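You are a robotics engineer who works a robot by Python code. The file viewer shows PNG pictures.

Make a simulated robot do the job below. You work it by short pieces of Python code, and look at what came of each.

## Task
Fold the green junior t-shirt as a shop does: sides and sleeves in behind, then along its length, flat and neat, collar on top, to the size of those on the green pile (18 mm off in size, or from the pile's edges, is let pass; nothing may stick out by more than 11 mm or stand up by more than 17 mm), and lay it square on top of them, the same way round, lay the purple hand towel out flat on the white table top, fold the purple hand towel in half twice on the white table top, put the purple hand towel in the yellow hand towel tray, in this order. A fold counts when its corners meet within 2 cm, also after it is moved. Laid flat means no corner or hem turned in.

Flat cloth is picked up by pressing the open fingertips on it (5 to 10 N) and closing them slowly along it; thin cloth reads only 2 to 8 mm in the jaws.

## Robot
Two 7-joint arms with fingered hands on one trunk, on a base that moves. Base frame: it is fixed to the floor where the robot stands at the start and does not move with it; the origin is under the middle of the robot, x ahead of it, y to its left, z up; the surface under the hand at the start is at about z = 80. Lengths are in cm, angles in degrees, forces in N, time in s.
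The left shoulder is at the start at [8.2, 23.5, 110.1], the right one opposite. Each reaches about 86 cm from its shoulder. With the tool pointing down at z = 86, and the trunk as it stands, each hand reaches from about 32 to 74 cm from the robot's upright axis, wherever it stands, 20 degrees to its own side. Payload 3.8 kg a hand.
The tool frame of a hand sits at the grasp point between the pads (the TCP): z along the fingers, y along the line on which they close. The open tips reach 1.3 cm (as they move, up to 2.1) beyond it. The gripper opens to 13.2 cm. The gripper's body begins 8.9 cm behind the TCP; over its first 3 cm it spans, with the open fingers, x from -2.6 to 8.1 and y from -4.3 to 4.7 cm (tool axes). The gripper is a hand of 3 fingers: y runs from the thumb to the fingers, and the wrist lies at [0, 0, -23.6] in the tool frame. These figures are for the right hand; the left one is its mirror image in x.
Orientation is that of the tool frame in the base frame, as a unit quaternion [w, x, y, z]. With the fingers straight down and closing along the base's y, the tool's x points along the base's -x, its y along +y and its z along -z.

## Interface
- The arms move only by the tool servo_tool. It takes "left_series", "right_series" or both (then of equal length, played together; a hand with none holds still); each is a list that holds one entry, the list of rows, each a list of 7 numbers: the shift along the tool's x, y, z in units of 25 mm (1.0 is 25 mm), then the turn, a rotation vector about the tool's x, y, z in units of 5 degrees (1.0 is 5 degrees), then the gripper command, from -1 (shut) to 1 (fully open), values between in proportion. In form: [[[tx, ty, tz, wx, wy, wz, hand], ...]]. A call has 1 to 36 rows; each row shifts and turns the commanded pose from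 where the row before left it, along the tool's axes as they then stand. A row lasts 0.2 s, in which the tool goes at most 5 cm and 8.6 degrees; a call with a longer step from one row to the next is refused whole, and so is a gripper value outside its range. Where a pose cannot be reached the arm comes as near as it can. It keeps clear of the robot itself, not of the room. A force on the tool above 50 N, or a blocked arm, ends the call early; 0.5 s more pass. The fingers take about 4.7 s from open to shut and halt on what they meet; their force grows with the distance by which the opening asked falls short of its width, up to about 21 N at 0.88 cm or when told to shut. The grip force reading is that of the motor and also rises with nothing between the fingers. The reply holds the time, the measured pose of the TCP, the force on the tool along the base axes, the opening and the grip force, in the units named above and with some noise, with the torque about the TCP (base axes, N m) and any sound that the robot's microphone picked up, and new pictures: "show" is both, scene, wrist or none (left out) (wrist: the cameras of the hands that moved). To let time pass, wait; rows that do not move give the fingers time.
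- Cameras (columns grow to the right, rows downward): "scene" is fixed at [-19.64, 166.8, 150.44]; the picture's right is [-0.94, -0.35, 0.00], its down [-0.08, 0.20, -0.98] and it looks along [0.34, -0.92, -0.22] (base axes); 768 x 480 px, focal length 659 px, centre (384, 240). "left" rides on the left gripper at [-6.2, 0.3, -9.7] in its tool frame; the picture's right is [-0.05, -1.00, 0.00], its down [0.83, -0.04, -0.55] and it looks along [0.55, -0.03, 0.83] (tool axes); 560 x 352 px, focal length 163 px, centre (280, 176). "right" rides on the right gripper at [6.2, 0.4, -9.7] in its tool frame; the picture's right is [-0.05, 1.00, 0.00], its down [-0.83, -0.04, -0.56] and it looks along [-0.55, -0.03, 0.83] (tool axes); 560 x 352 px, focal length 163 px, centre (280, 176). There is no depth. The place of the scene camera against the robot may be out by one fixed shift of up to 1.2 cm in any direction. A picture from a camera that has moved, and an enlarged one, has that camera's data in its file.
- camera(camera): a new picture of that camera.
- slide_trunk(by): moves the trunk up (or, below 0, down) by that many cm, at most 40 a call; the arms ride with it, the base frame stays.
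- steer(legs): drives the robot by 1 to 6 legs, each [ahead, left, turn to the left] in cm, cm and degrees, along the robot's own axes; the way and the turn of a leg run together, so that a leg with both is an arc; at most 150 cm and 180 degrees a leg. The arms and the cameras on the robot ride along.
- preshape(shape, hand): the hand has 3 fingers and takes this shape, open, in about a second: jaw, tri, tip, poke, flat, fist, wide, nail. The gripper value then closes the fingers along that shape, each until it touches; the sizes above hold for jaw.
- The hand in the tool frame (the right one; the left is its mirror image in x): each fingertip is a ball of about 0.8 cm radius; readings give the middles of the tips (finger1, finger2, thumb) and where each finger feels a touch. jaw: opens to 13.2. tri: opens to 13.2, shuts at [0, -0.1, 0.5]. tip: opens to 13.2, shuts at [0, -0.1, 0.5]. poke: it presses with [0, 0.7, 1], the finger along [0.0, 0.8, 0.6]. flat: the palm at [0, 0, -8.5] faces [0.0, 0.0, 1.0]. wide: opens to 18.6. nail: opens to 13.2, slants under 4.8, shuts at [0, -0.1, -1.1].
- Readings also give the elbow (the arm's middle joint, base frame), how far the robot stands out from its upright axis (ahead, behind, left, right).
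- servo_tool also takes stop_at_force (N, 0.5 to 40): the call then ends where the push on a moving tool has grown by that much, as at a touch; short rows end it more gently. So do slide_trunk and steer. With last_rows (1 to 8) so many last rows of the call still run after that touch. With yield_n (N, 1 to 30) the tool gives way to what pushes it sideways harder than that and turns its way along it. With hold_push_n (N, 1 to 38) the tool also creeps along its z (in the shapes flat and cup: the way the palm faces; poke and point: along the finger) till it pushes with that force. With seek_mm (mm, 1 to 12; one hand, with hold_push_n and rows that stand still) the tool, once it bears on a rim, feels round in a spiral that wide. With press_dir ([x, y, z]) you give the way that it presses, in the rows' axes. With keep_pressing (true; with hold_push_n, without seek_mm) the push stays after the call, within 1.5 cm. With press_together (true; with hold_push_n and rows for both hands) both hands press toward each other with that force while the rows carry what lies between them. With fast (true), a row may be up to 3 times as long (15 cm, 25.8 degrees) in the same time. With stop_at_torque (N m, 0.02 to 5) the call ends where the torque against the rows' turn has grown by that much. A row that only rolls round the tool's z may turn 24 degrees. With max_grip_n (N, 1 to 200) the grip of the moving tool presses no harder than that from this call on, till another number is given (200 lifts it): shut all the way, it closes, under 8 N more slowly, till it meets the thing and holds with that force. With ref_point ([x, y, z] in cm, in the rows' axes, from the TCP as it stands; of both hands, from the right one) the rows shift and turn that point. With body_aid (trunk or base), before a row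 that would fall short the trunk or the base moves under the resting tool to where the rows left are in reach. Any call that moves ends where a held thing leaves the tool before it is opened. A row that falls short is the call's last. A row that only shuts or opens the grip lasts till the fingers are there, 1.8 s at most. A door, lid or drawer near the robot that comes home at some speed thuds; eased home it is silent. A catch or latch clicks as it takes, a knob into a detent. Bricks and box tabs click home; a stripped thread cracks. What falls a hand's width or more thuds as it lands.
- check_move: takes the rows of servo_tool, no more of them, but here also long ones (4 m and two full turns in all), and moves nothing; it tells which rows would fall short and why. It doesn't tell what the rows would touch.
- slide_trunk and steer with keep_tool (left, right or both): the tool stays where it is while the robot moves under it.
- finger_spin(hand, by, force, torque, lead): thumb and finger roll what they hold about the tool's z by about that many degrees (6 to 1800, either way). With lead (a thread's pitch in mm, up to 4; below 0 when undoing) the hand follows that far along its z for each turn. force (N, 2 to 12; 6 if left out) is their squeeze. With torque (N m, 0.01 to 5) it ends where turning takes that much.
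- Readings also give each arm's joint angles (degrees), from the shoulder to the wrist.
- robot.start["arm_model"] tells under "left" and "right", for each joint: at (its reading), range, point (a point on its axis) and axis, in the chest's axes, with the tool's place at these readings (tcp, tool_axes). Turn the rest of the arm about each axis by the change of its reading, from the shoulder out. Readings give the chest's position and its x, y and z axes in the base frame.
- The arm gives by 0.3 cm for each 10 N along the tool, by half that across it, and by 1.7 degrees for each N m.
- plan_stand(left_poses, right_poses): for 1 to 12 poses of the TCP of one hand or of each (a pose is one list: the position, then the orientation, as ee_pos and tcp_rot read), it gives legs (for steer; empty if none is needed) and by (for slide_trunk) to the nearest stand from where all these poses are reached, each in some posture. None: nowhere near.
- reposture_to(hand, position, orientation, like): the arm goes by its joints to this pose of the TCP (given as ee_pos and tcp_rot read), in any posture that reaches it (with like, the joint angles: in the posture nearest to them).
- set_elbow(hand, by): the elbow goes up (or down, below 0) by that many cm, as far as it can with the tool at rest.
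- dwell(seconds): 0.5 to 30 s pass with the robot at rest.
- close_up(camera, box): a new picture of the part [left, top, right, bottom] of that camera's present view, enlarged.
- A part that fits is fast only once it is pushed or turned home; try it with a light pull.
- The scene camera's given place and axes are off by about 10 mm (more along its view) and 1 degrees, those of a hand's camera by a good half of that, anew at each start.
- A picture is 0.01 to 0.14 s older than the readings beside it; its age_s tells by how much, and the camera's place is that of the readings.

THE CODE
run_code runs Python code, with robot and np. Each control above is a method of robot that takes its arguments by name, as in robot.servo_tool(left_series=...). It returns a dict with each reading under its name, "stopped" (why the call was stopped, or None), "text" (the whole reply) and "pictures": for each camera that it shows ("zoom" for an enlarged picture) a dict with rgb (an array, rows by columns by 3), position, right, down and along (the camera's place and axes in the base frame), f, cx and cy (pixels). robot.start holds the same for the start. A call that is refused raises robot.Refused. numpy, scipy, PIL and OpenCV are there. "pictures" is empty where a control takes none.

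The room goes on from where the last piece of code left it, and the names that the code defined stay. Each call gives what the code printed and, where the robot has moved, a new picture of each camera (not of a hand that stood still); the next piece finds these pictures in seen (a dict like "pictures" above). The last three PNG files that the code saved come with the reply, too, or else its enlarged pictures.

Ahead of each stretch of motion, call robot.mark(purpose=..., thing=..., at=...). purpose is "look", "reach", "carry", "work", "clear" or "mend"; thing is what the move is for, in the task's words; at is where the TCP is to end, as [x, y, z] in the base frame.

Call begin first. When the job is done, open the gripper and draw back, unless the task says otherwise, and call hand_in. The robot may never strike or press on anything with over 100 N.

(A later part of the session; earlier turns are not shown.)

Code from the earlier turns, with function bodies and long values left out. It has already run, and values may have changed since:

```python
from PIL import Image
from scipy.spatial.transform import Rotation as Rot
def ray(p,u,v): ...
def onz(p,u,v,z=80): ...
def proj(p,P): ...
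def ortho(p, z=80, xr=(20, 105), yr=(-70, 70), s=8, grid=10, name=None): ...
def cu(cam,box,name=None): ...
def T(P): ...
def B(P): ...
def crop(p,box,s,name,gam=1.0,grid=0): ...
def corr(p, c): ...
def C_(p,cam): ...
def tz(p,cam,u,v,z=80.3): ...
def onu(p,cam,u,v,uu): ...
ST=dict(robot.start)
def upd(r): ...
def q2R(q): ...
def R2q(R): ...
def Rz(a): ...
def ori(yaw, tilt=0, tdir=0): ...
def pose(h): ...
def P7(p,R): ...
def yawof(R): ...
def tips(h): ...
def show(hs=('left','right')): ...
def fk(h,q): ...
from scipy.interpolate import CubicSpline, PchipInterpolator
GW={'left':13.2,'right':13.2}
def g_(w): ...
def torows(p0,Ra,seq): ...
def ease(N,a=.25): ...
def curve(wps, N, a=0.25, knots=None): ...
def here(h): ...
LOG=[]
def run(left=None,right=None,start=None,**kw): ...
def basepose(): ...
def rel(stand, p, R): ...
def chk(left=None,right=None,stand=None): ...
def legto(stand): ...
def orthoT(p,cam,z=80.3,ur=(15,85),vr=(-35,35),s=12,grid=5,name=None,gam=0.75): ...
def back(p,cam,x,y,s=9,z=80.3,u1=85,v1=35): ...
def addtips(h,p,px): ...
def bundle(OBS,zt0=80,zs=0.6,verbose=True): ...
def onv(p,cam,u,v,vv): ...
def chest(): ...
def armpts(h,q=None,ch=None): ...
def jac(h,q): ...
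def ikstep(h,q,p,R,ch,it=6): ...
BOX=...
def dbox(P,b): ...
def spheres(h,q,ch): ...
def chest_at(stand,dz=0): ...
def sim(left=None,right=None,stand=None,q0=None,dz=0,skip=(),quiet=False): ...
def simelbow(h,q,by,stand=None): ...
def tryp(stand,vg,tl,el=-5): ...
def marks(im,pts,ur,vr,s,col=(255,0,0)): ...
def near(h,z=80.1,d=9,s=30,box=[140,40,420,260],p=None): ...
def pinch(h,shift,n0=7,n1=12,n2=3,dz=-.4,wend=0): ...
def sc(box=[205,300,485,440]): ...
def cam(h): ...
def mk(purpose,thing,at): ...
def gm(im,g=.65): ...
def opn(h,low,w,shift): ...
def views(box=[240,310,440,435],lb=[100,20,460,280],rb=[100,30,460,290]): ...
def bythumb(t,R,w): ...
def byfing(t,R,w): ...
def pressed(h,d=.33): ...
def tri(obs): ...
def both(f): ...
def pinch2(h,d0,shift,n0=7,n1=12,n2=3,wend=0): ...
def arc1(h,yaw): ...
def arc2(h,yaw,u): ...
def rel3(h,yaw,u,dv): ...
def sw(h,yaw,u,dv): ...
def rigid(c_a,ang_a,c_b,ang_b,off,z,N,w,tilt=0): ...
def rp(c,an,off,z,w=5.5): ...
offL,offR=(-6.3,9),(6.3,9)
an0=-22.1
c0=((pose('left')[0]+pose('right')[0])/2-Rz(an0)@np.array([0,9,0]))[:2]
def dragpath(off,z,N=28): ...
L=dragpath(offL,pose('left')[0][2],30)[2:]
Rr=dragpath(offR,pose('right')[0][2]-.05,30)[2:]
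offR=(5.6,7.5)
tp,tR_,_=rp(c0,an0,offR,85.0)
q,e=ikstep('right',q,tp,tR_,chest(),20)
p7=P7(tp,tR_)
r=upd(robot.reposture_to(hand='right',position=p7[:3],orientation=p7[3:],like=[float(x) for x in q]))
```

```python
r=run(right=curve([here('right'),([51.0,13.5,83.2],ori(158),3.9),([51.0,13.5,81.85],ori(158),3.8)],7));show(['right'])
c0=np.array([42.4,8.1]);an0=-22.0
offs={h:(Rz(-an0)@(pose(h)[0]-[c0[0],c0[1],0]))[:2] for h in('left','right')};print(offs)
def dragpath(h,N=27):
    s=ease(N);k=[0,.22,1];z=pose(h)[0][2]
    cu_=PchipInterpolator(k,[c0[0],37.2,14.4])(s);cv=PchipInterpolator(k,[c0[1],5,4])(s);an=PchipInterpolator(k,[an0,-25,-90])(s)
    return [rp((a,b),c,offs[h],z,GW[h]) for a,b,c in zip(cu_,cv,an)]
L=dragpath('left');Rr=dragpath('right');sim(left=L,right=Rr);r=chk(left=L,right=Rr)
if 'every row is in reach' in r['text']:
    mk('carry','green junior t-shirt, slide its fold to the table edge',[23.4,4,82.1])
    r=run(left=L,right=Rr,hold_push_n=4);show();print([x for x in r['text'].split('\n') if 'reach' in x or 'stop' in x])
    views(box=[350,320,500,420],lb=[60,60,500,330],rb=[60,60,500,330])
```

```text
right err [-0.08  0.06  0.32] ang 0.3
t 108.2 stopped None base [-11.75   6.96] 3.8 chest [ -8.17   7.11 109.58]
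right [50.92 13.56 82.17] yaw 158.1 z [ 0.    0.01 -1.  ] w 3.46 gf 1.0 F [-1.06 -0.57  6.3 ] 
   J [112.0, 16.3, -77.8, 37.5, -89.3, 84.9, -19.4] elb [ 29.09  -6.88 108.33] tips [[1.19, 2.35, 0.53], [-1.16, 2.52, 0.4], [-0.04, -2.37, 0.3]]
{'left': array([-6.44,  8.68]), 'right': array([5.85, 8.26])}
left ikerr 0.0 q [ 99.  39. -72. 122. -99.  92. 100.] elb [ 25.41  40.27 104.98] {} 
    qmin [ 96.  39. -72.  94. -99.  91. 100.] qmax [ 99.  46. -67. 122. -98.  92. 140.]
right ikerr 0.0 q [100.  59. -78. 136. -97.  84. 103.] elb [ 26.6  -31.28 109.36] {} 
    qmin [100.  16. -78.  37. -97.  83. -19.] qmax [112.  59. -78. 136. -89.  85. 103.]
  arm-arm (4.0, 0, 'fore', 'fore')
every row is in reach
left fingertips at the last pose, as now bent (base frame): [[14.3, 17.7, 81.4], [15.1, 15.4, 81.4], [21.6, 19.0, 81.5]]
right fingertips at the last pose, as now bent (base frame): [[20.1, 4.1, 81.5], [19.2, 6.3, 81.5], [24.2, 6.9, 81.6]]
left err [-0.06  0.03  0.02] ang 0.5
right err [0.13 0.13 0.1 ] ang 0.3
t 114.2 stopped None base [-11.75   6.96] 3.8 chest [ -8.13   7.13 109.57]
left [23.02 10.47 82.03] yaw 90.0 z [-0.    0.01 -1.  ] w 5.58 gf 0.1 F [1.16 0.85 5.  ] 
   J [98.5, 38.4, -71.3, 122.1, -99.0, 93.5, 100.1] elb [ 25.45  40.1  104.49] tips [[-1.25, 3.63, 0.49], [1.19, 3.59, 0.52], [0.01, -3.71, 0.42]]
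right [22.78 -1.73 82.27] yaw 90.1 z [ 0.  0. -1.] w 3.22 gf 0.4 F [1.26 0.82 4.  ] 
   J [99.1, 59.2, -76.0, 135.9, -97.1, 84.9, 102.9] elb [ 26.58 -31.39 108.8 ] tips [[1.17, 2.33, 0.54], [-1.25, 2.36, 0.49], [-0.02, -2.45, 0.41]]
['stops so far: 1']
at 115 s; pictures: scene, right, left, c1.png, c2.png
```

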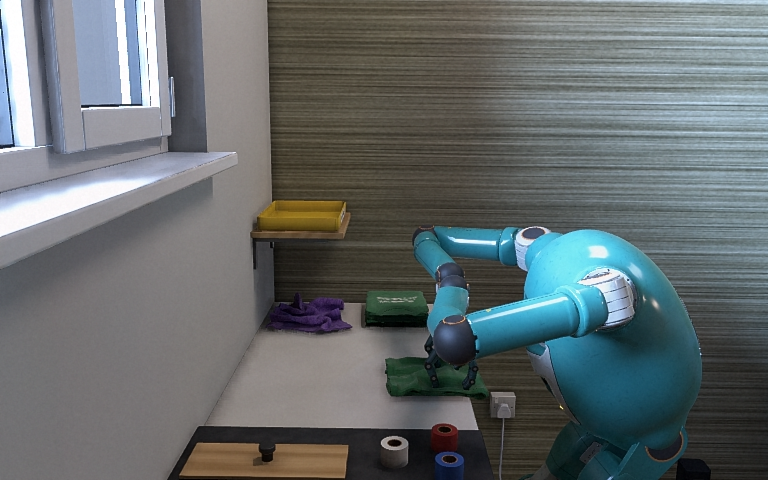

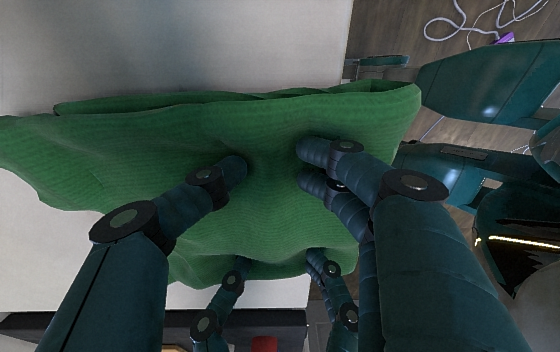

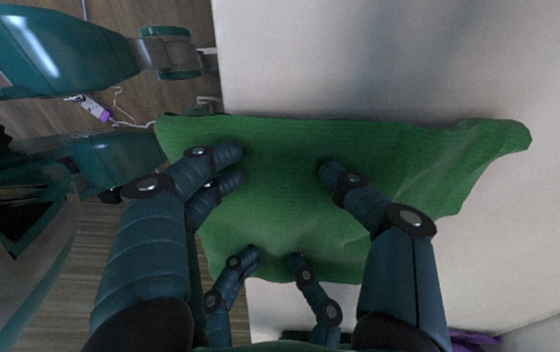

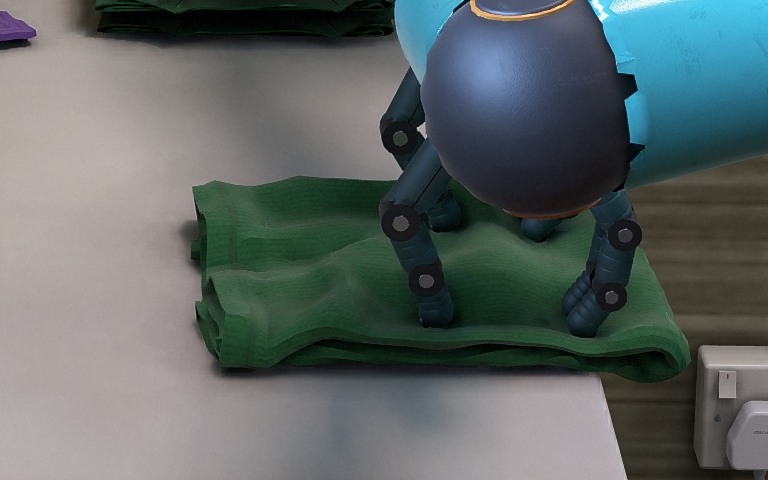

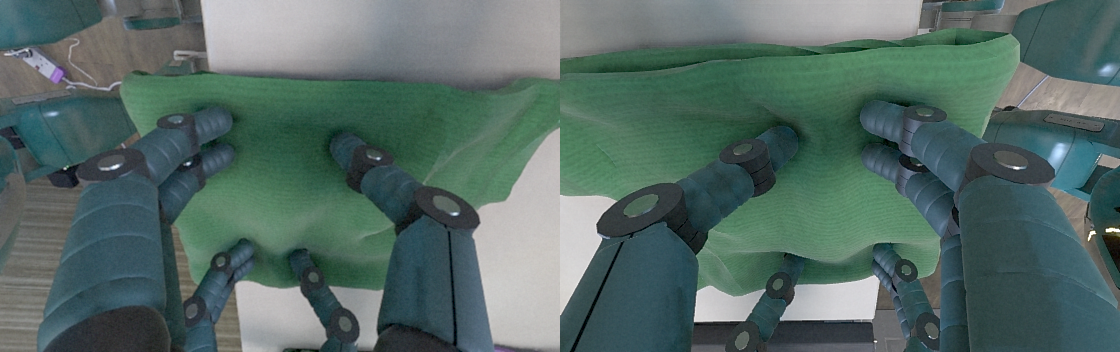

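```python
mk('clear','green junior t-shirt, hands off the package',[23,4,88])
def up(h,w): p,R,_=here(h);return curve([(p-[0,0,.25],R,GW[h]),(p+[0,0,3],R,GW[h]),(p+[2.5,0,6],R,w)],7)
st={h:pressed(h,.25) for h in('left','right')}
r=run(left=up('left',5.5),right=up('right',5.5),start=st)
V6={c:cam(c) for c in('left','right')}
mk('reach','green junior t-shirt, fold at the table edge',[17,4,81.5])
Sd=(-38,4,0)
r=upd(robot.steer(legs=[legto(Sd)]));print(r['stopped']);show()
pS=cu('scene',[375,340,503,420]);crop(pS,[0,40,768,400],1.6,'c1.png',.5,40)
kw=dict(ur=(10,44),vr=(-12,20),s=18,grid=2)
Image.fromarray(np.hstack([orthoT(V6['left'],'left',z=82,**kw),orthoT(V6['right'],'right',z=82,**kw)])).save('c2.png')
pP=cu('scene',[340,270,468,350]);crop(pP,[100,80,580,380],2.4,'c3.png',.55,20)
```

```text
left err [0.02 0.01 0.27] ang 0.2
right err [-0.07 -0.09  0.06] ang 0.4
None
t 118.9 stopped None base [-37.65   4.71] 0.2 chest [-34.11   4.76 109.56]
left [-0.32  5.86 88.26] yaw 86.2 z [ 0.    0.01 -1.  ] w 5.55 gf 0.0 F [-0.03 -0.09  0.4 ] 
   J [104.2, 39.9, -65.3, 118.2, -90.6, 97.5, 96.5] elb [  2.1   35.29 108.2 ] tips [[-1.16, 3.58, 0.66], [1.19, 3.59, 0.52], [0.01, -3.71, 0.42]]
right [-1.44 -6.37 88.35] yaw 86.3 z [-0.  0. -1.] w 5.41 gf 0.0 F [-0.68 -0.39 -0.4 ] 
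   J [104.9, 61.9, -69.7, 132.0, -85.9, 88.9, 97.7] elb [ -2.25 -36.31 112.3 ] tips [[1.25, 3.52, 0.47], [-1.14, 3.44, 0.55], [0.05, -3.58, 0.34]]
at 119 s; pictures: scene, right, left, c1.png, c2.png, c3.png
```

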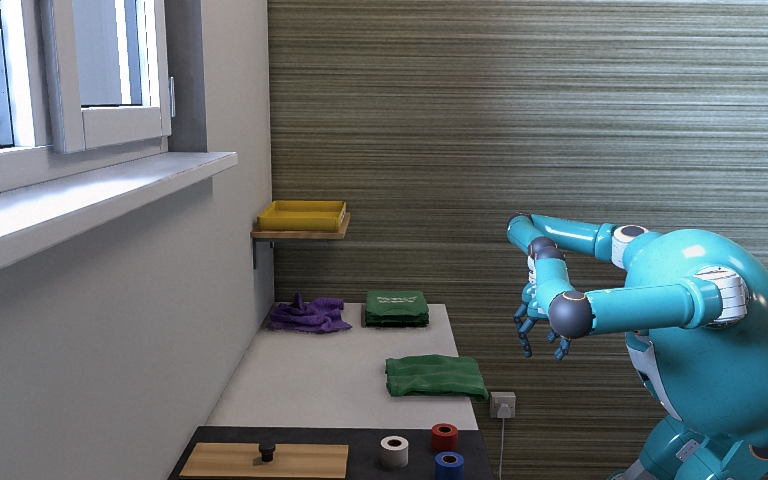

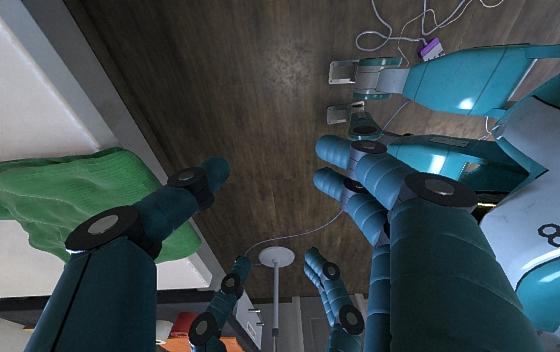

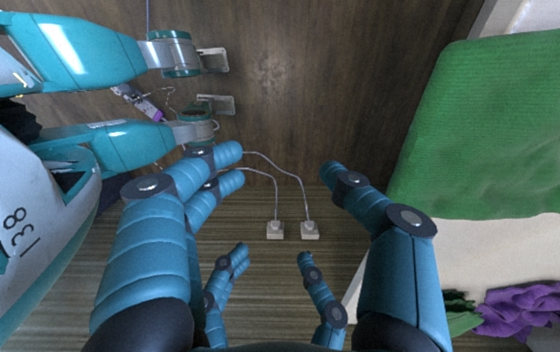

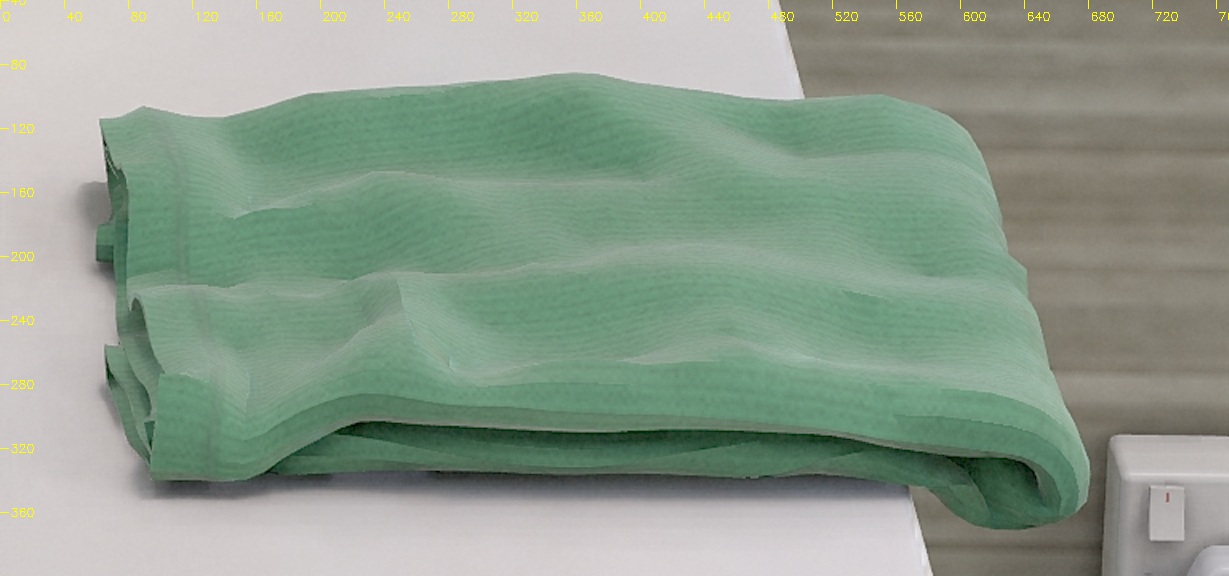

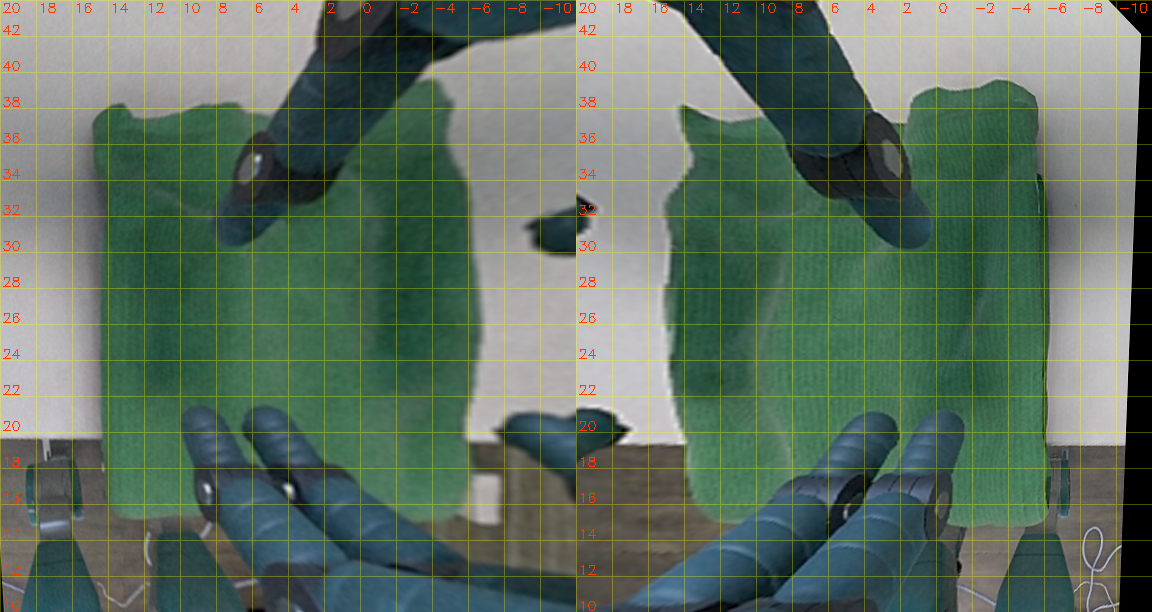

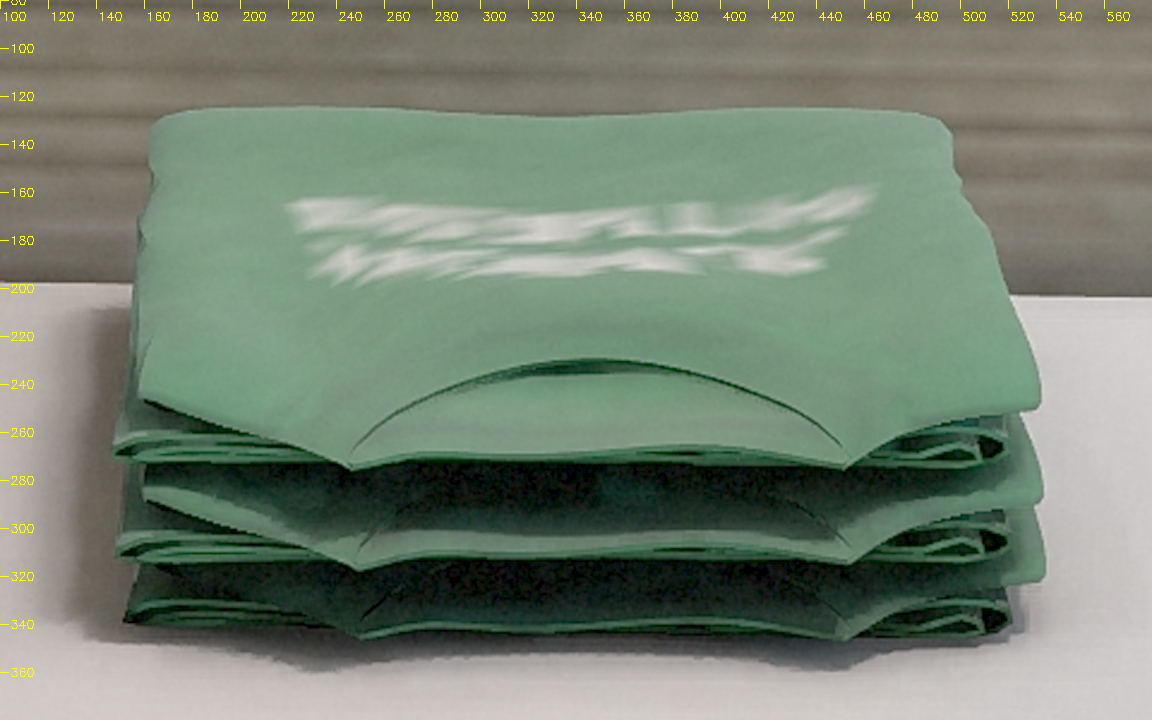

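```python
print('fold',onv(pS,'scene',681,335,14),onv(pS,'scene',640,369,14),onv(pS,'scene',640,292,13.5),'hem',onv(pS,'scene',96,339,14.6),onv(pS,'scene',63,115,-5))
print('pile',onv(pP,'scene',220,124,-56.3),onv(pP,'scene',340,128,-56.3),onv(pP,'scene',450,124,-56.3),onv(pP,'scene',162,140,-56),onv(pP,'scene',497,140,-56),onv(pP,'scene',157,245,-35.6),onv(pP,'scene',534,245,-36),onv(pP,'scene',246,275,-33.1),onv(pP,'scene',452,275,-33.1))
OG=ori(90,63,0);vL,vR=10.6,-2.1
def bymid(m,R,w): return (np.array(m,float)-R@[0,0,.45],R,w)
def app(h,v): return curve([here(h),([5,v,85],ori(90,32,0),5.5),bymid([11.5,v,80.8],OG,5.6),bymid([16.6,v,80.3],OG,5.6)],22)
L=app('left',vL);Rr=app('right',vR);sim(left=L,right=Rr,skip=('table',));r=chk(left=L,right=Rr)
```

```text
fold [13.78 14.   80.24] [15.37 14.   78.73] [15.43 13.5  81.86] hem [37.42 14.6  80.08] [38.78 -5.   81.47]
pile [ 41.91 -56.3   85.12] [ 35.01 -56.3   84.95] [ 28.69 -56.3   85.26] [ 45.23 -56.    84.21] [ 25.98 -56.    84.42] [ 44.92 -35.6   84.77] [ 25.14 -36.    84.86] [ 40.23 -33.1   84.04] [ 29.56 -33.1   84.15]
left ikerr 0.0 q [ 131.   22. -137.  120. -155.   83.  158.] elb [  1.69  22.95 117.69] {} 
    qmin [  98.   22. -137.  119. -161.   83.   97.] qmax [131.  47. -65. 137. -91. 103. 158.]
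right ikerr 0.0 q [ 131.   24. -137.  121. -157.   84.  158.] elb [  1.88 -14.3  117.7 ] {} 
    qmin [ 101.   23. -137.  121. -162.   84.   98.] qmax [131.  62. -70. 138. -86. 101. 158.]
  arm-arm (4.4, 0, 'fore', 'fore')
every row is in reach
left fingertips at the last pose, as now bent (base frame): [[10.2, 16.3, 77.0], [10.9, 14.0, 77.0], [13.5, 16.2, 83.6]]
right fingertips at the last pose, as now bent (base frame): [[15.3, 2.0, 77.1], [14.5, 4.3, 77.1], [17.8, 4.2, 83.5]]
at 119 s; pictures: scene
```

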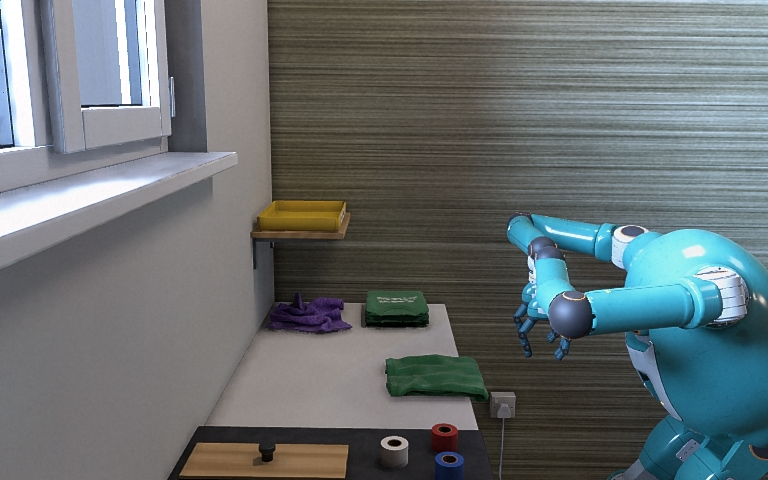

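```python
def app(h,v): return curve([here(h),([5,v,85],ori(90,32,0),5.5),bymid([11,v,80.7],OG,5.6),bymid([16.0,v,80.3],OG,5.6)],22)
L=app('left',vL);Rr=app('right',vR)
r=run(left=L,right=Rr);show();views(box=[420,340,548,420],lb=[120,60,440,300],rb=[120,60,440,300]);print(tips('left'),tips('right'))
```

```text
left err [ 0.03  0.04 -0.06] ang 0.3
right err [-0.01 -0.03 -0.04] ang 0.2
t 123.5 stopped None base [-37.68   4.7 ] 0.2 chest [-34.08   4.77 109.52]
left [15.63 10.64 80.44] yaw 90.3 z [ 0.89  0.   -0.45] w 5.54 gf 0.0 F [ 0.14  0.38 -0.2 ] 
   J [116.0, 34.1, -120.0, 121.5, -163.8, 92.3, 138.0] elb [  2.8  31.1 111.2] tips [[-1.16, 3.58, 0.66], [1.19, 3.59, 0.52], [0.01, -3.71, 0.42]]
right [15.59 -2.13 80.46] yaw 90.0 z [ 0.89 -0.   -0.45] w 5.55 gf 0.0 F [-0.59 -0.74 -0.6 ] 
   J [117.9, 34.6, -123.0, 122.8, -163.9, 91.4, 140.7] elb [  2.76 -21.65 112.2 ] tips [[1.23, 3.63, 0.54], [-1.22, 3.68, 0.54], [0.03, -3.72, 0.37]]
[[14.6  11.8  76.95]
 [14.48  9.45 77.  ]
 [17.69 10.64 83.56]] [[14.42 -3.36 76.98]
 [14.4  -0.91 76.93]
 [17.61 -2.16 83.61]]
at 124 s; pictures: scene, right, left, c1.png, c2.png
```

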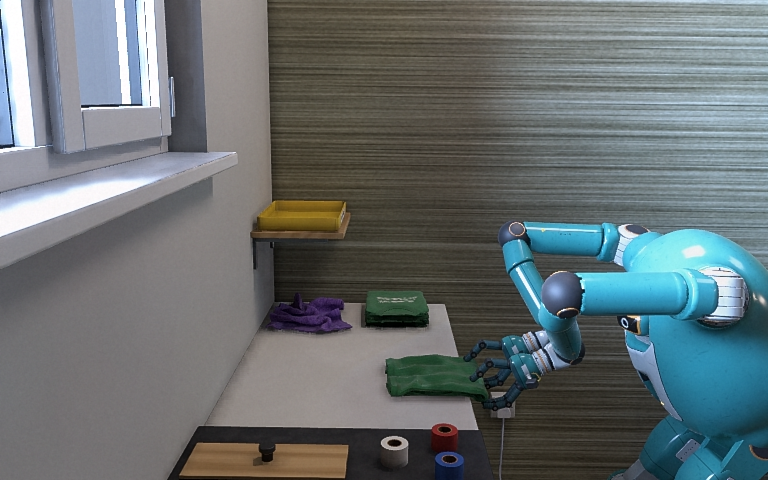

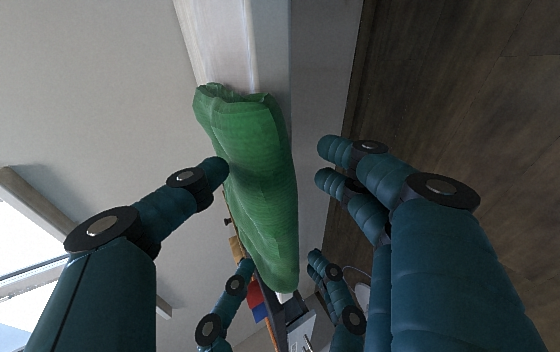

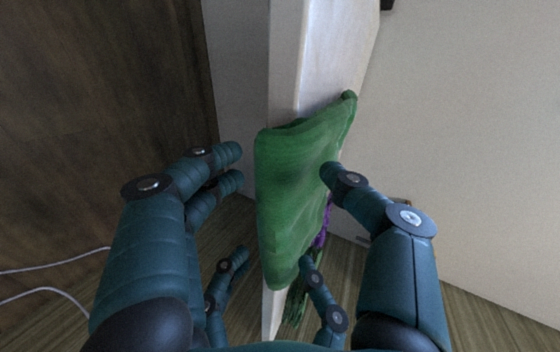

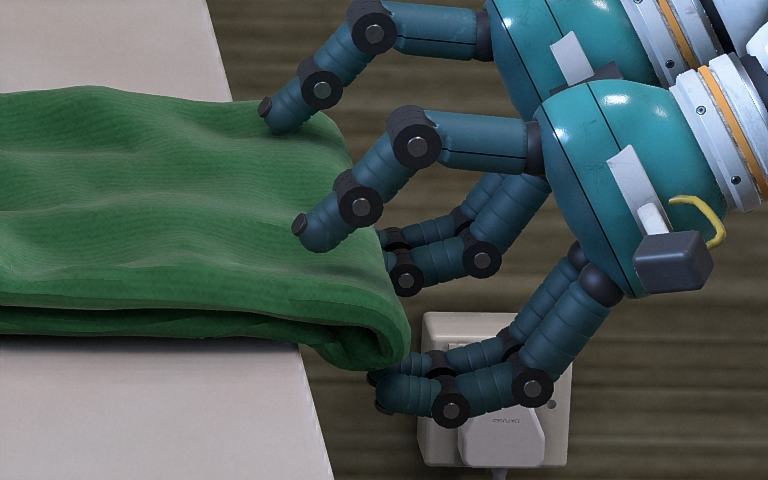

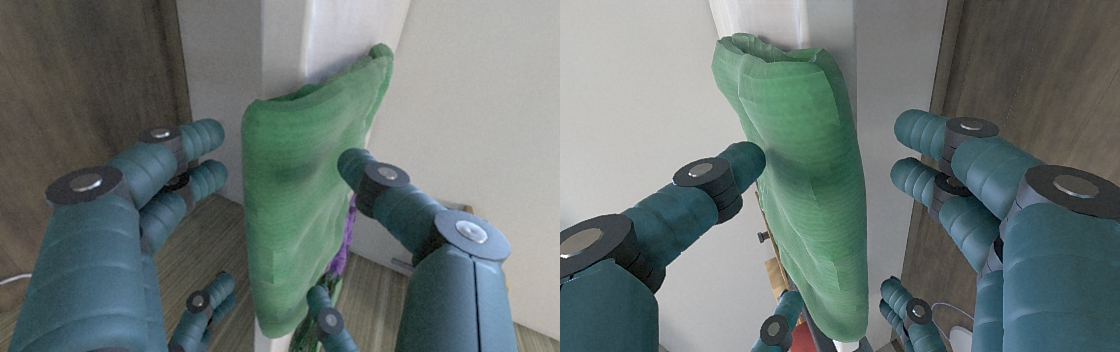

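```python
def cl(h,v):
    a=bymid([16.7,v,80.5],OG,5.2);b=bymid([16.7,v,81.3],OG,3.2);c=bymid([16.7,v,81.4],OG,0)
    return curve([here(h),a,b,c],18,a=.1,knots=[0,.6,2,4.4])+[c]*3
r=run(left=cl('left',vL),right=cl('right',vR),max_grip_n=200);show();views(box=[380,335,540,435],lb=[160,60,400,300],rb=[160,60,400,300]);print([x for x in r['text'].split('\n') if 'reach' in x or 'stop' in x])
```

```text
left err [-0.07 -0.04  0.01] ang 0.1
right err [0.01 0.04 0.03] ang 0.4
t 128.6 stopped None base [-37.68   4.7 ] 0.2 chest [-34.08   4.77 109.52]
left [16.23 10.56 81.61] yaw 89.8 z [ 0.89 -0.   -0.45] w 0.99 gf 20.6 F [-0.38 -0.18  0.2 ] 
   J [117.4, 35.5, -119.3, 122.0, -163.2, 90.8, 136.6] elb [  2.7   31.69 112.19] tips [[-1.22, 1.09, 0.37], [1.21, 1.11, 0.35], [-0.03, -1.11, 0.29]]
right [16.31 -2.06 81.63] yaw 90.3 z [ 0.89  0.01 -0.45] w 1.26 gf 21.3 F [-0.18  0.38 -0.5 ] 
   J [119.3, 36.1, -122.3, 123.1, -163.3, 89.7, 139.2] elb [  2.65 -22.25 113.28] tips [[1.25, 1.18, 0.31], [-1.18, 1.09, 0.34], [0.04, -0.89, 0.27]]
['stops so far: 1']
at 129 s; pictures: scene, right, left, c1.png, c2.png
```

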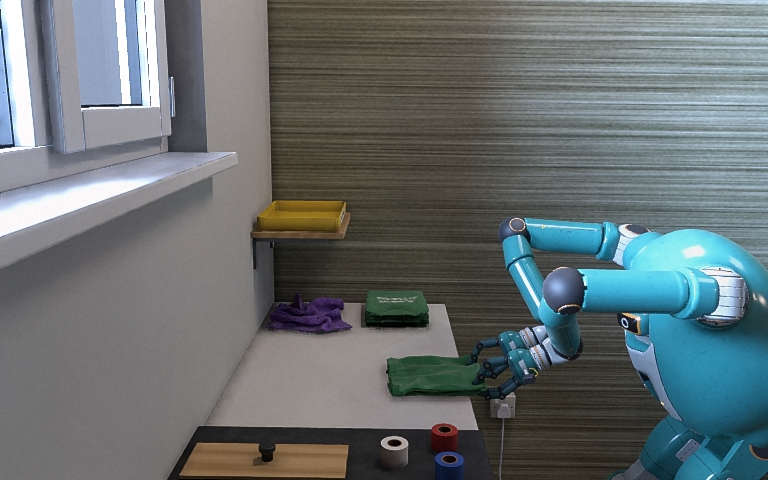

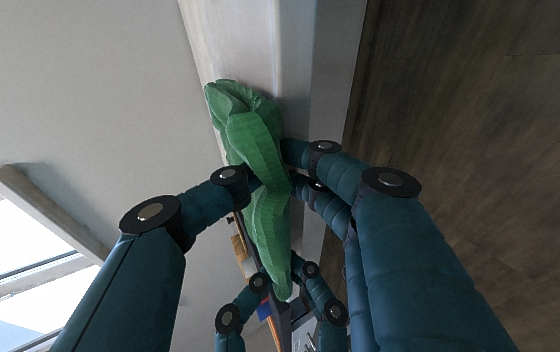

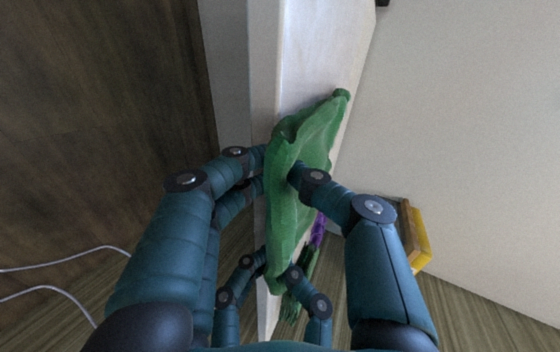

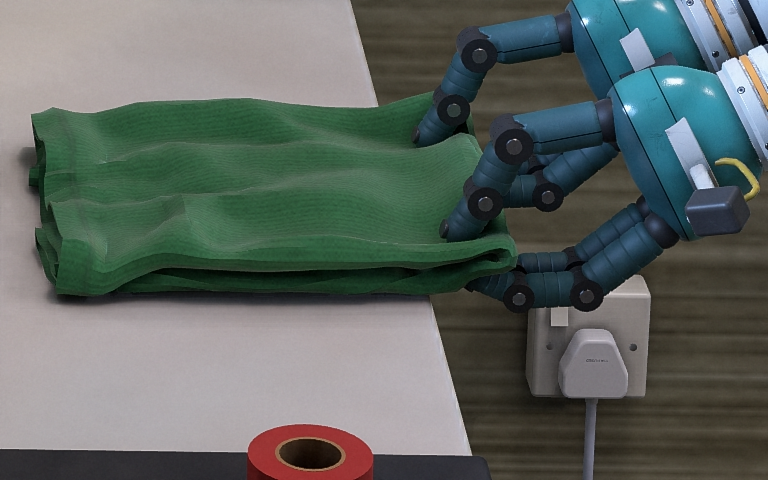

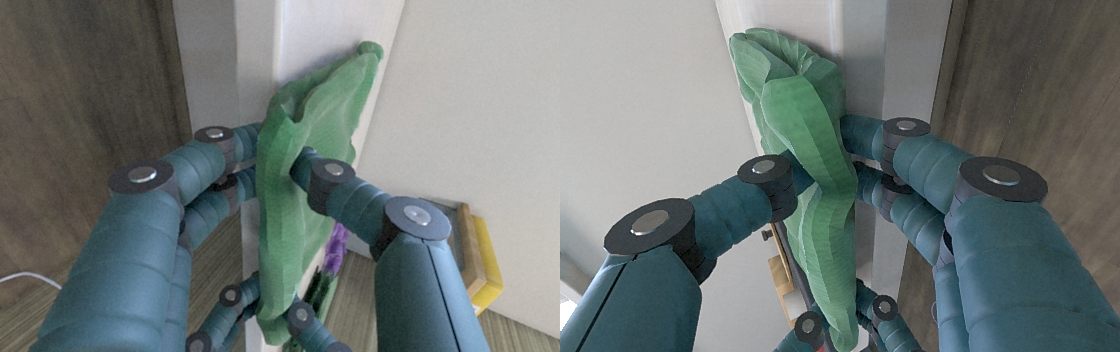

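```python
HS=6.31
def pair(c,ang,z,tilt=0,w=0,lt=0):
    # ang: yaw of both hands; left hand lies along Rz(ang)*[1,0]; tilt>0: fingers lean toward the trailing side (yaw direction +y)
    e=Rz(ang)@np.array([1.,0,0]);c=np.array([c[0],c[1],z],float);R=ori(ang,tilt,ang+90)
    RL=Rot.from_rotvec(Rz(ang)@np.array([0,-np.radians(lt),0])).as_matrix()@R
    return (c+HS*e,RL,w),(c-HS*e,R,w)
def pairpath(wps,N,a=.25,knots=None):
    A=np.array(wps,float) # u,v,ang,z,tilt,lt
    if knots is None:
        d=np.sqrt((np.diff(A[:,[0,1,3]],axis=0)**2).sum(1)+(np.diff(A[:,2])*.3)**2);knots=np.concatenate([[0],np.cumsum(d)])
    X=PchipInterpolator(np.array(knots)/knots[-1],A)(np.clip(ease(N,a),0,1))
    P=[pair(x[:2],x[2],x[3],x[4],0,x[5]) for x in X];return [p[0] for p in P],[p[1] for p in P]
print(pair((35,-50),0,90,10,0,4)[0][1][:,2])
Ll,Rl=pairpath([(16.27,4.25,90,81.6,-63,0),(17,4.25,90,86,-52,0),(18.5,4.25,90,93,-32,0),(20,4.25,90,100,-13,0),(20.5,4.25,90,107.5,0,0)],24)
print(Ll[0][1][:,2]);qL=sim(left=Ll,right=Rl,skip=('table',))
LAY=[(35.2,-27,0,106.5,0,4),(35.2,-35.5,0,105.3,2,4),(35.2,-40.5,0,103.3,5,4),(35.2,-45.5,0,98.8,10,4),(35.2,-50,0,93.8,10,3),(35.2,-53,0,90.3,7,1),(35.2,-54.5,0,88.5,4,0)]
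def score(stand,q0,verbose=False):
    b=basepose();p,R=rel(stand,[35.2,-27,0],np.eye(3));ang=np.degrees(np.arctan2(R[1,0],R[0,0]))
    L1,R1=pairpath([(20.5,4.25,90,107.5,0,0),(p[0],p[1],ang,106.5,0,4)],6)
    o=sim(left=L1,right=R1,q0=q0,quiet=not verbose,skip=list(BOX))
    L2,R2=pairpath(LAY,10);ch=chest_at(stand);m={};J4=[];J=[]
    for h,s in(('left',L2),('right',R2)):
        q=o[h]
        for x in s:
            q,e=ikstep(h,q,x[0],x[1],ch,4);S=spheres(h,q,ch);P=np.array([a[0] for a in S]);r=np.array([a[1] for a in S]);J4.append(q[3] if e<.1 else 0)
            arm=np.array([a[2] in('upper','fore') for a in S]);arm[-12-1]=False
            for k in('shelf','tray','rwall'):
                d=(dbox(P,BOX[k])-r)[:24].min();m[k]=min(m.get(k,99),round(float(d),1))
    if verbose: sim(left=L2,right=R2,stand=stand,q0=o)
    return m,round(min(J4))
for st_ in[(-8,-14,-40),(-8,-18,-45),(-5,-14,-45),(-5,-18,-55),(-10,-22,-50),(-12,-20,-40),(-4,-12,-35),(-3,-16,-50),(-8,-24,-60),(-14,-26,-50)]:
    print(st_,score(st_,qL))
```

```text
[ 0.07  0.17 -0.98]
[ 0.89 -0.   -0.46]
left ikerr 0.0 q [ 147.   39. -109.   60.  -49.   91.   44.] elb [ -2.54  29.52 128.9 ] {} 
    qmin [ 123.   31. -129.   60. -160.   50.   44.] qmax [ 151.   47. -109.  124.  -49.   91.  147.]
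right ikerr 0.0 q [ 149.   40. -113.   61.  -46.   89.   42.] elb [ -3.1  -20.38 129.78] {} 
    qmin [ 125.   31. -132.   61. -160.   45.   42.] qmax [ 155.   47. -113.  125.  -46.   89.  150.]
  arm-arm (4.8, 0, 'fore', 'fore')
(-8, -14, -40) ({'shelf': 7.6, 'tray': 9.0, 'rwall': -4.5}, 28)
(-8, -18, -45) ({'shelf': 6.0, 'tray': 6.8, 'rwall': -5.2}, 63)
(-5, -14, -45) ({'shelf': 5.9, 'tray': 6.8, 'rwall': -4.7}, 53)
(-5, -18, -55) ({'shelf': 4.0, 'tray': 2.7, 'rwall': -5.0}, 76)
(-10, -22, -50) ({'shelf': 5.5, 'tray': 5.5, 'rwall': -5.2}, 60)
(-12, -20, -40) ({'shelf': 7.1, 'tray': 8.4, 'rwall': -5.2}, 52)
(-4, -12, -35) ({'shelf': 9.1, 'tray': 9.9, 'rwall': -5.2}, 0)
(-3, -16, -50) ({'shelf': 4.3, 'tray': 3.3, 'rwall': -5.2}, 73)
(-8, -24, -60) ({'shelf': 1.2, 'tray': 0.4, 'rwall': -5.2}, 54)
(-14, -26, -50) ({'shelf': 6.1, 'tray': 7.0, 'rwall': -5.2}, 29)
at 129 s; pictures: none, as the robot has not moved
```

```python
def score(stand,q0,up=0,verbose=False):
    p,R=rel(stand,[35.2,-27,0],np.eye(3));ang=np.degrees(np.arctan2(R[1,0],R[0,0]))
    L1,R1=pairpath([(20.5,4.25,90,107.5,0,0),(p[0],p[1],ang,106.5,0,4)],6)
    o=sim(left=L1,right=R1,q0=q0,quiet=not verbose,skip=list(BOX))
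    if up:o['right']=simelbow('right',o['right'],up)
    L2,R2=pairpath(LAY,10);ch=chest_at(stand);m={};J4={};E=None
    for h,s in(('left',L2),('right',R2)):
        q=o[h]
        for x in s:
            q,e=ikstep(h,q,x[0],x[1],ch,4);S=spheres(h,q,ch);P=np.array([a[0] for a in S]);r=np.array([a[1] for a in S]);J4[h]=min(J4.get(h,999),round(q[3]) if e<.1 else 0)
            for k in('shelf','tray','rwall'):
                d=(dbox(P,BOX[k])-r)[:23].min();m[k]=min(m.get(k,99),round(float(d),1))
        E=armpts(h,q,ch)[0][3]
    if verbose: sim(left=L2,right=R2,stand=stand,q0=o)
    return m,J4,E.round(0),q.round(0)
for st_ in[(-5,-6,-55),(-3,-4,-60),(-3,-8,-65),(-6,-10,-60),(-10,-12,-55),(-12,-14,-55),(-8,-8,-55),(-3,-3,-55),(-8,-12,-65),(-12,-16,-60),(-15,-18,-55)]:
    print(st_,*score(st_,qL))
```

```text
(-5, -6, -55) {'shelf': 7.0, 'tray': 8.4, 'rwall': 3.3} {'left': 33, 'right': 59} [  0. -51. 119.] [ 130.   29. -108.   59.  -55.   75.   83.]
(-3, -4, -60) {'shelf': 6.1, 'tray': 7.0, 'rwall': 4.4} {'left': 41, 'right': 51} [  1. -47. 117.] [ 129.   24. -107.   51.  -54.   77.   77.]
(-3, -8, -65) {'shelf': 3.8, 'tray': 3.0, 'rwall': 3.7} {'left': 70, 'right': 52} [  0. -49. 117.] [ 129.   17. -101.   52.  -58.   79.   81.]
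(-6, -10, -60) {'shelf': 5.2, 'tray': 5.0, 'rwall': 2.9} {'left': 64, 'right': 54} [ -0. -52. 118.] [ 130.   19. -103.   54.  -57.   77.   85.]
(-10, -12, -55) {'shelf': 6.7, 'tray': 7.8, 'rwall': 2.3} {'left': 55, 'right': 51} [ -0. -53. 118.] [ 130.   18. -106.   51.  -53.   76.   87.]
(-12, -14, -55) {'shelf': 6.9, 'tray': 8.0, 'rwall': 2.4} {'left': 58, 'right': 45} [ -0. -52. 117.] [ 131.   13. -106.   45.  -52.   78.   87.]
(-8, -8, -55) {'shelf': 7.2, 'tray': 8.5, 'rwall': 3.4} {'left': 39, 'right': 51} [  0. -50. 118.] [ 130.   22. -108.   51.  -53.   76.   82.]
(-3, -3, -55) {'shelf': 8.0, 'tray': 9.2, 'rwall': 3.9} {'left': 0, 'right': 59} [  1. -49. 119.] [ 129.   32. -109.   59.  -54.   75.   79.]
(-8, -12, -65) {'shelf': 4.9, 'tray': 4.3, 'rwall': 4.0} {'left': 75, 'right': 36} [  0. -48. 115.] [129.   4. -99.  36. -58.  83.  79.]
(-12, -16, -60) {'shelf': 6.0, 'tray': 6.3, 'rwall': 3.1} {'left': 73, 'right': 35} [ -0. -51. 115.] [ 130.    3. -101.   35.  -56.   82.   85.]
(-15, -18, -55) {'shelf': 7.2, 'tray': 8.2, 'rwall': 2.7} {'left': 65, 'right': 23} [ -1. -52. 115.] [ 131.    4. -107.   34.  -49.   81.   86.]
at 129 s; pictures: none, as the robot has not moved
```

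```python
def legto(stand,b=None):
    b=basepose() if b is None else b;d=(Rz(-b[2])@np.array([stand[0]-b[0],stand[1]-b[1],0]))[:2];th=np.radians(stand[2]-b[2])
    if abs(th)>1e-4: d=np.linalg.solve(np.array([[np.sin(th),-(1-np.cos(th))],[1-np.cos(th),np.sin(th)]])/th,d)
    return [float(d[0]),float(d[1]),float(np.degrees(th))]
rl=[r for r in LOG if False]
Se=(-5,-8,-59);print(score(Se,qL),legto(Se))
pl,pr=V6['left'],V6['right']
print('strip',tz(cam('left'),'left',0,0,0))
r=chk(left=Ll,right=Rl)
if 'every row is in reach' in r['text']:
    mk('carry','green junior t-shirt, onto the green pile',[35.2,-54.5,88.5])
    r=run(left=Ll,right=Rl);show();views(box=[400,240,560,420],lb=[100,0,460,300],rb=[100,0,460,300])
```

```text
({'shelf': 5.5, 'tray': 5.7, 'rwall': 3.2}, {'left': 56, 'right': 56}, array([  0., -51., 118.]), array([ 130.,   23., -105.,   56.,  -56.,   76.,   83.])) [36.304169457211145, 5.206907876854989, -59.20000000000001]
strip [25.96 26.25  0.  ]
every row is in reach
left fingertips at the last pose, as now bent (base frame): [[14.3, 17.8, 107.1], [15.2, 15.5, 107.1], [16.7, 17.4, 107.3]]
right fingertips at the last pose, as now bent (base frame): [[19.4, 3.5, 107.2], [18.6, 5.8, 107.2], [20.9, 5.3, 107.3]]
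left err [ 0.08 -0.03 -0.02] ang 0.2
right err [-0.03 -0.02  0.07] ang 0.2
t 134.1 stopped None base [-37.68   4.7 ] 0.2 chest [-34.1    4.77 109.57]
left [ 20.58  10.53 107.48] yaw 89.8 z [ 0. -0. -1.] w 0.86 gf 21.5 F [ 0.11 -0.57 -0.3 ] 
   J [140.2, 40.5, -93.8, 59.7, -60.8, 96.5, 47.6] elb [ -1.09  30.62 126.29] tips [[-1.16, 1.15, 0.51], [1.22, 1.11, 0.52], [-0.02, -0.88, 0.18]]
right [ 20.47  -2.08 107.57] yaw 90.0 z [ 0.  0. -1.] w 0.88 gf 20.4 F [-0.66  0.24 -0.7 ] 
   J [142.1, 42.4, -97.8, 61.9, -58.1, 94.5, 47.0] elb [ -1.63 -21.98 127.21] tips [[1.23, 1.07, 0.54], [-1.11, 1.15, 0.46], [0.04, -0.67, 0.16]]
at 135 s; pictures: scene, right, left, c1.png, c2.png
```

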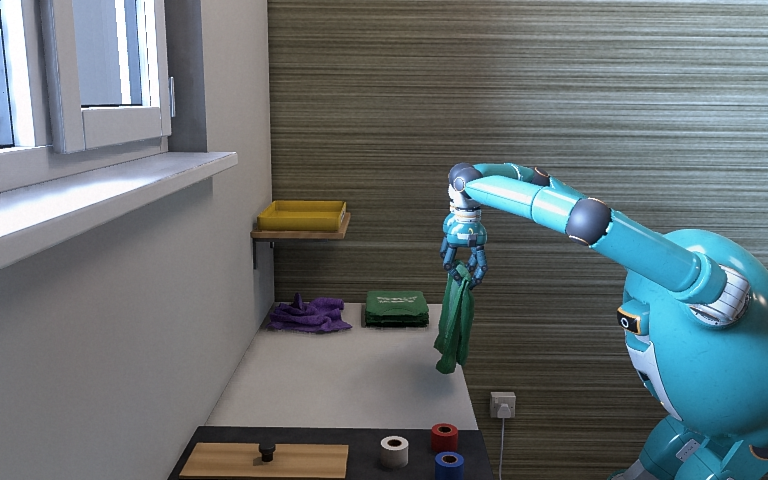

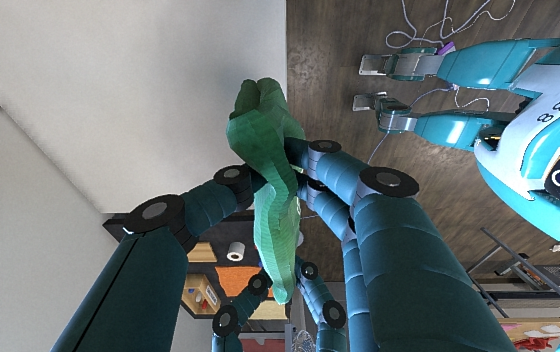

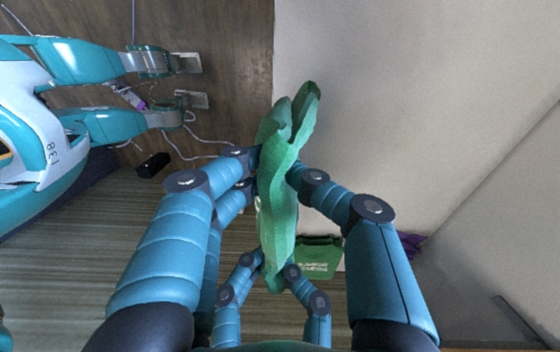

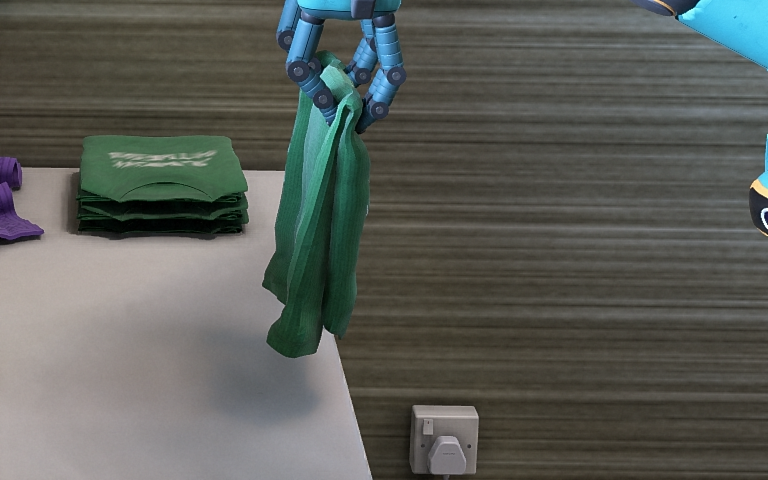

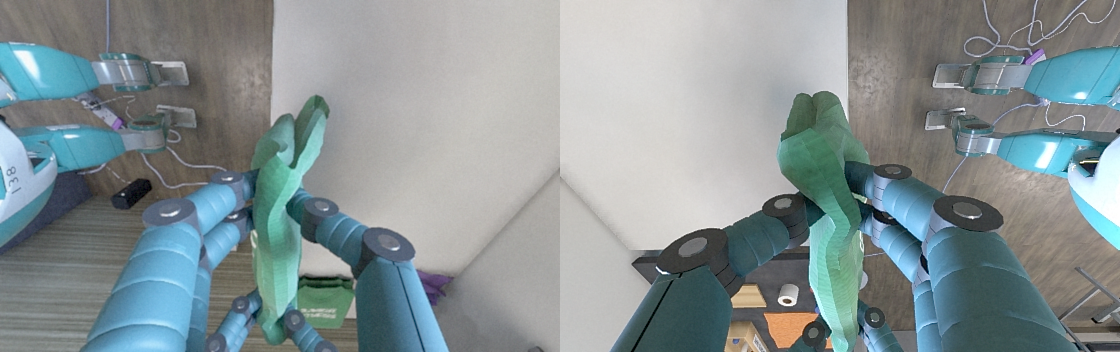

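```python
p,R=rel(Se,[35.2,-23,0],np.eye(3));ang=np.degrees(np.arctan2(R[1,0],R[0,0]));print(p,ang)
L1,R1=pairpath([(20.5,4.25,90,107.5,0,0),(p[0],p[1],ang,107.5,0,4)],20)
o=sim(left=L1,right=R1);r=chk(left=L1,right=R1)
print(legto(Se))
```

```text
[-4.22 31.55  0.  ] 59.20000000000001
left ikerr 0.0 q [146. 102. -90. 123. -62. 104.  21.] elb [-21.08  56.97 122.96] {} 
    qmin [140.  41. -94.  61. -62.  95.  21.] qmax [146. 102. -90. 123. -61. 104.  48.]
right ikerr 0.0 q [158.  12. -85.  73. -47.  86. 123.] elb [ -8.6   -3.76 131.27] {} 
    qmin [142.  12. -98.  62. -58.  83.  47.] qmax [159.  42. -85.  81. -44.  95. 123.]
  arm-arm (3.2, 19, 'fore', 'fore')
every row is in reach
left fingertips at the last pose, as now bent (base frame): [[-14.5, 35.9, 107.1], [-14.9, 33.5, 107.0], [-12.8, 34.3, 107.4]]
right fingertips at the last pose, as now bent (base frame): [[-17.1, 21.1, 107.0], [-16.8, 23.5, 107.0], [-15.1, 22.0, 107.3]]
[36.304169457211145, 5.206907876854989, -59.20000000000001]
at 135 s; pictures: scene
```

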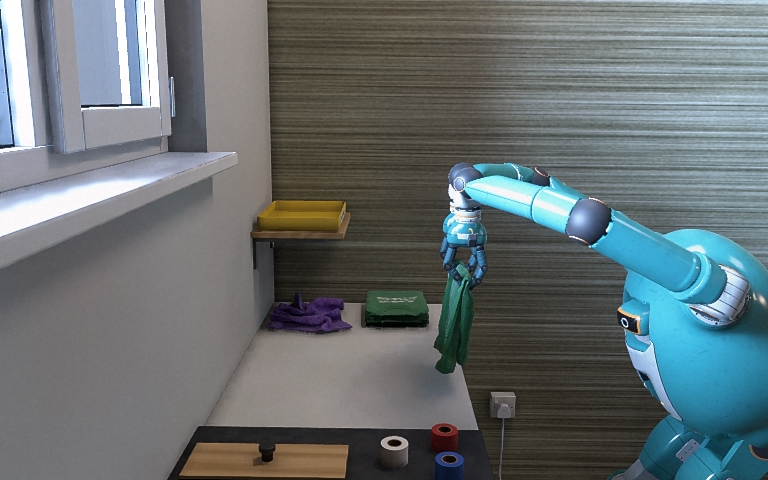

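```python
r=run(left=L1,right=R1)
if not r['stopped']:
    r=upd(robot.steer(legs=[legto(Se)]));print(r['stopped'])
    upd(robot.dwell(seconds=0.5))
show();pS=cu('scene',[335,215,465,345],'c1.png')
pL,pR=cam('left'),cam('right')
kw=dict(ur=(15,55),vr=(-68,-28),s=14,grid=2)
Image.fromarray(np.hstack([orthoT(pL,'left',z=84.8,**kw),orthoT(pR,'right',z=84.8,**kw)])).save('c2.png')
```

```text
left err [-0.02  0.02  0.03] ang 0.1
right err [0.09 0.03 0.05] ang 0.5
None
t 143.4 stopped None base [-4.27 -8.81] -60.0 chest [ -2.5  -11.82 109.64]
left [ 41.9  -24.51 107.53] yaw -0.9 z [ 0.07 -0.   -1.  ] w 0.85 gf 21.2 F [-1.31 -0.38 -0.3 ] 
   J [144.2, 102.1, -88.1, 122.8, -62.0, 104.5, 21.5] elb [ 49.33   2.81 122.91] tips [[-1.16, 1.15, 0.51], [1.22, 1.11, 0.52], [-0.02, -0.88, 0.18]]
right [ 29.38 -24.44 107.55] yaw -1.2 z [-0.01  0.   -1.  ] w 0.85 gf 21.5 F [ 1.01 -0.15 -0.5 ] 
   J [157.1, 11.1, -83.8, 71.8, -48.4, 87.3, 123.3] elb [  3.06 -38.36 130.8 ] tips [[1.16, 1.13, 0.37], [-1.15, 1.17, 0.37], [0.04, -0.67, 0.16]]
at 144 s; pictures: scene, right, left, c1.png, c2.png
```

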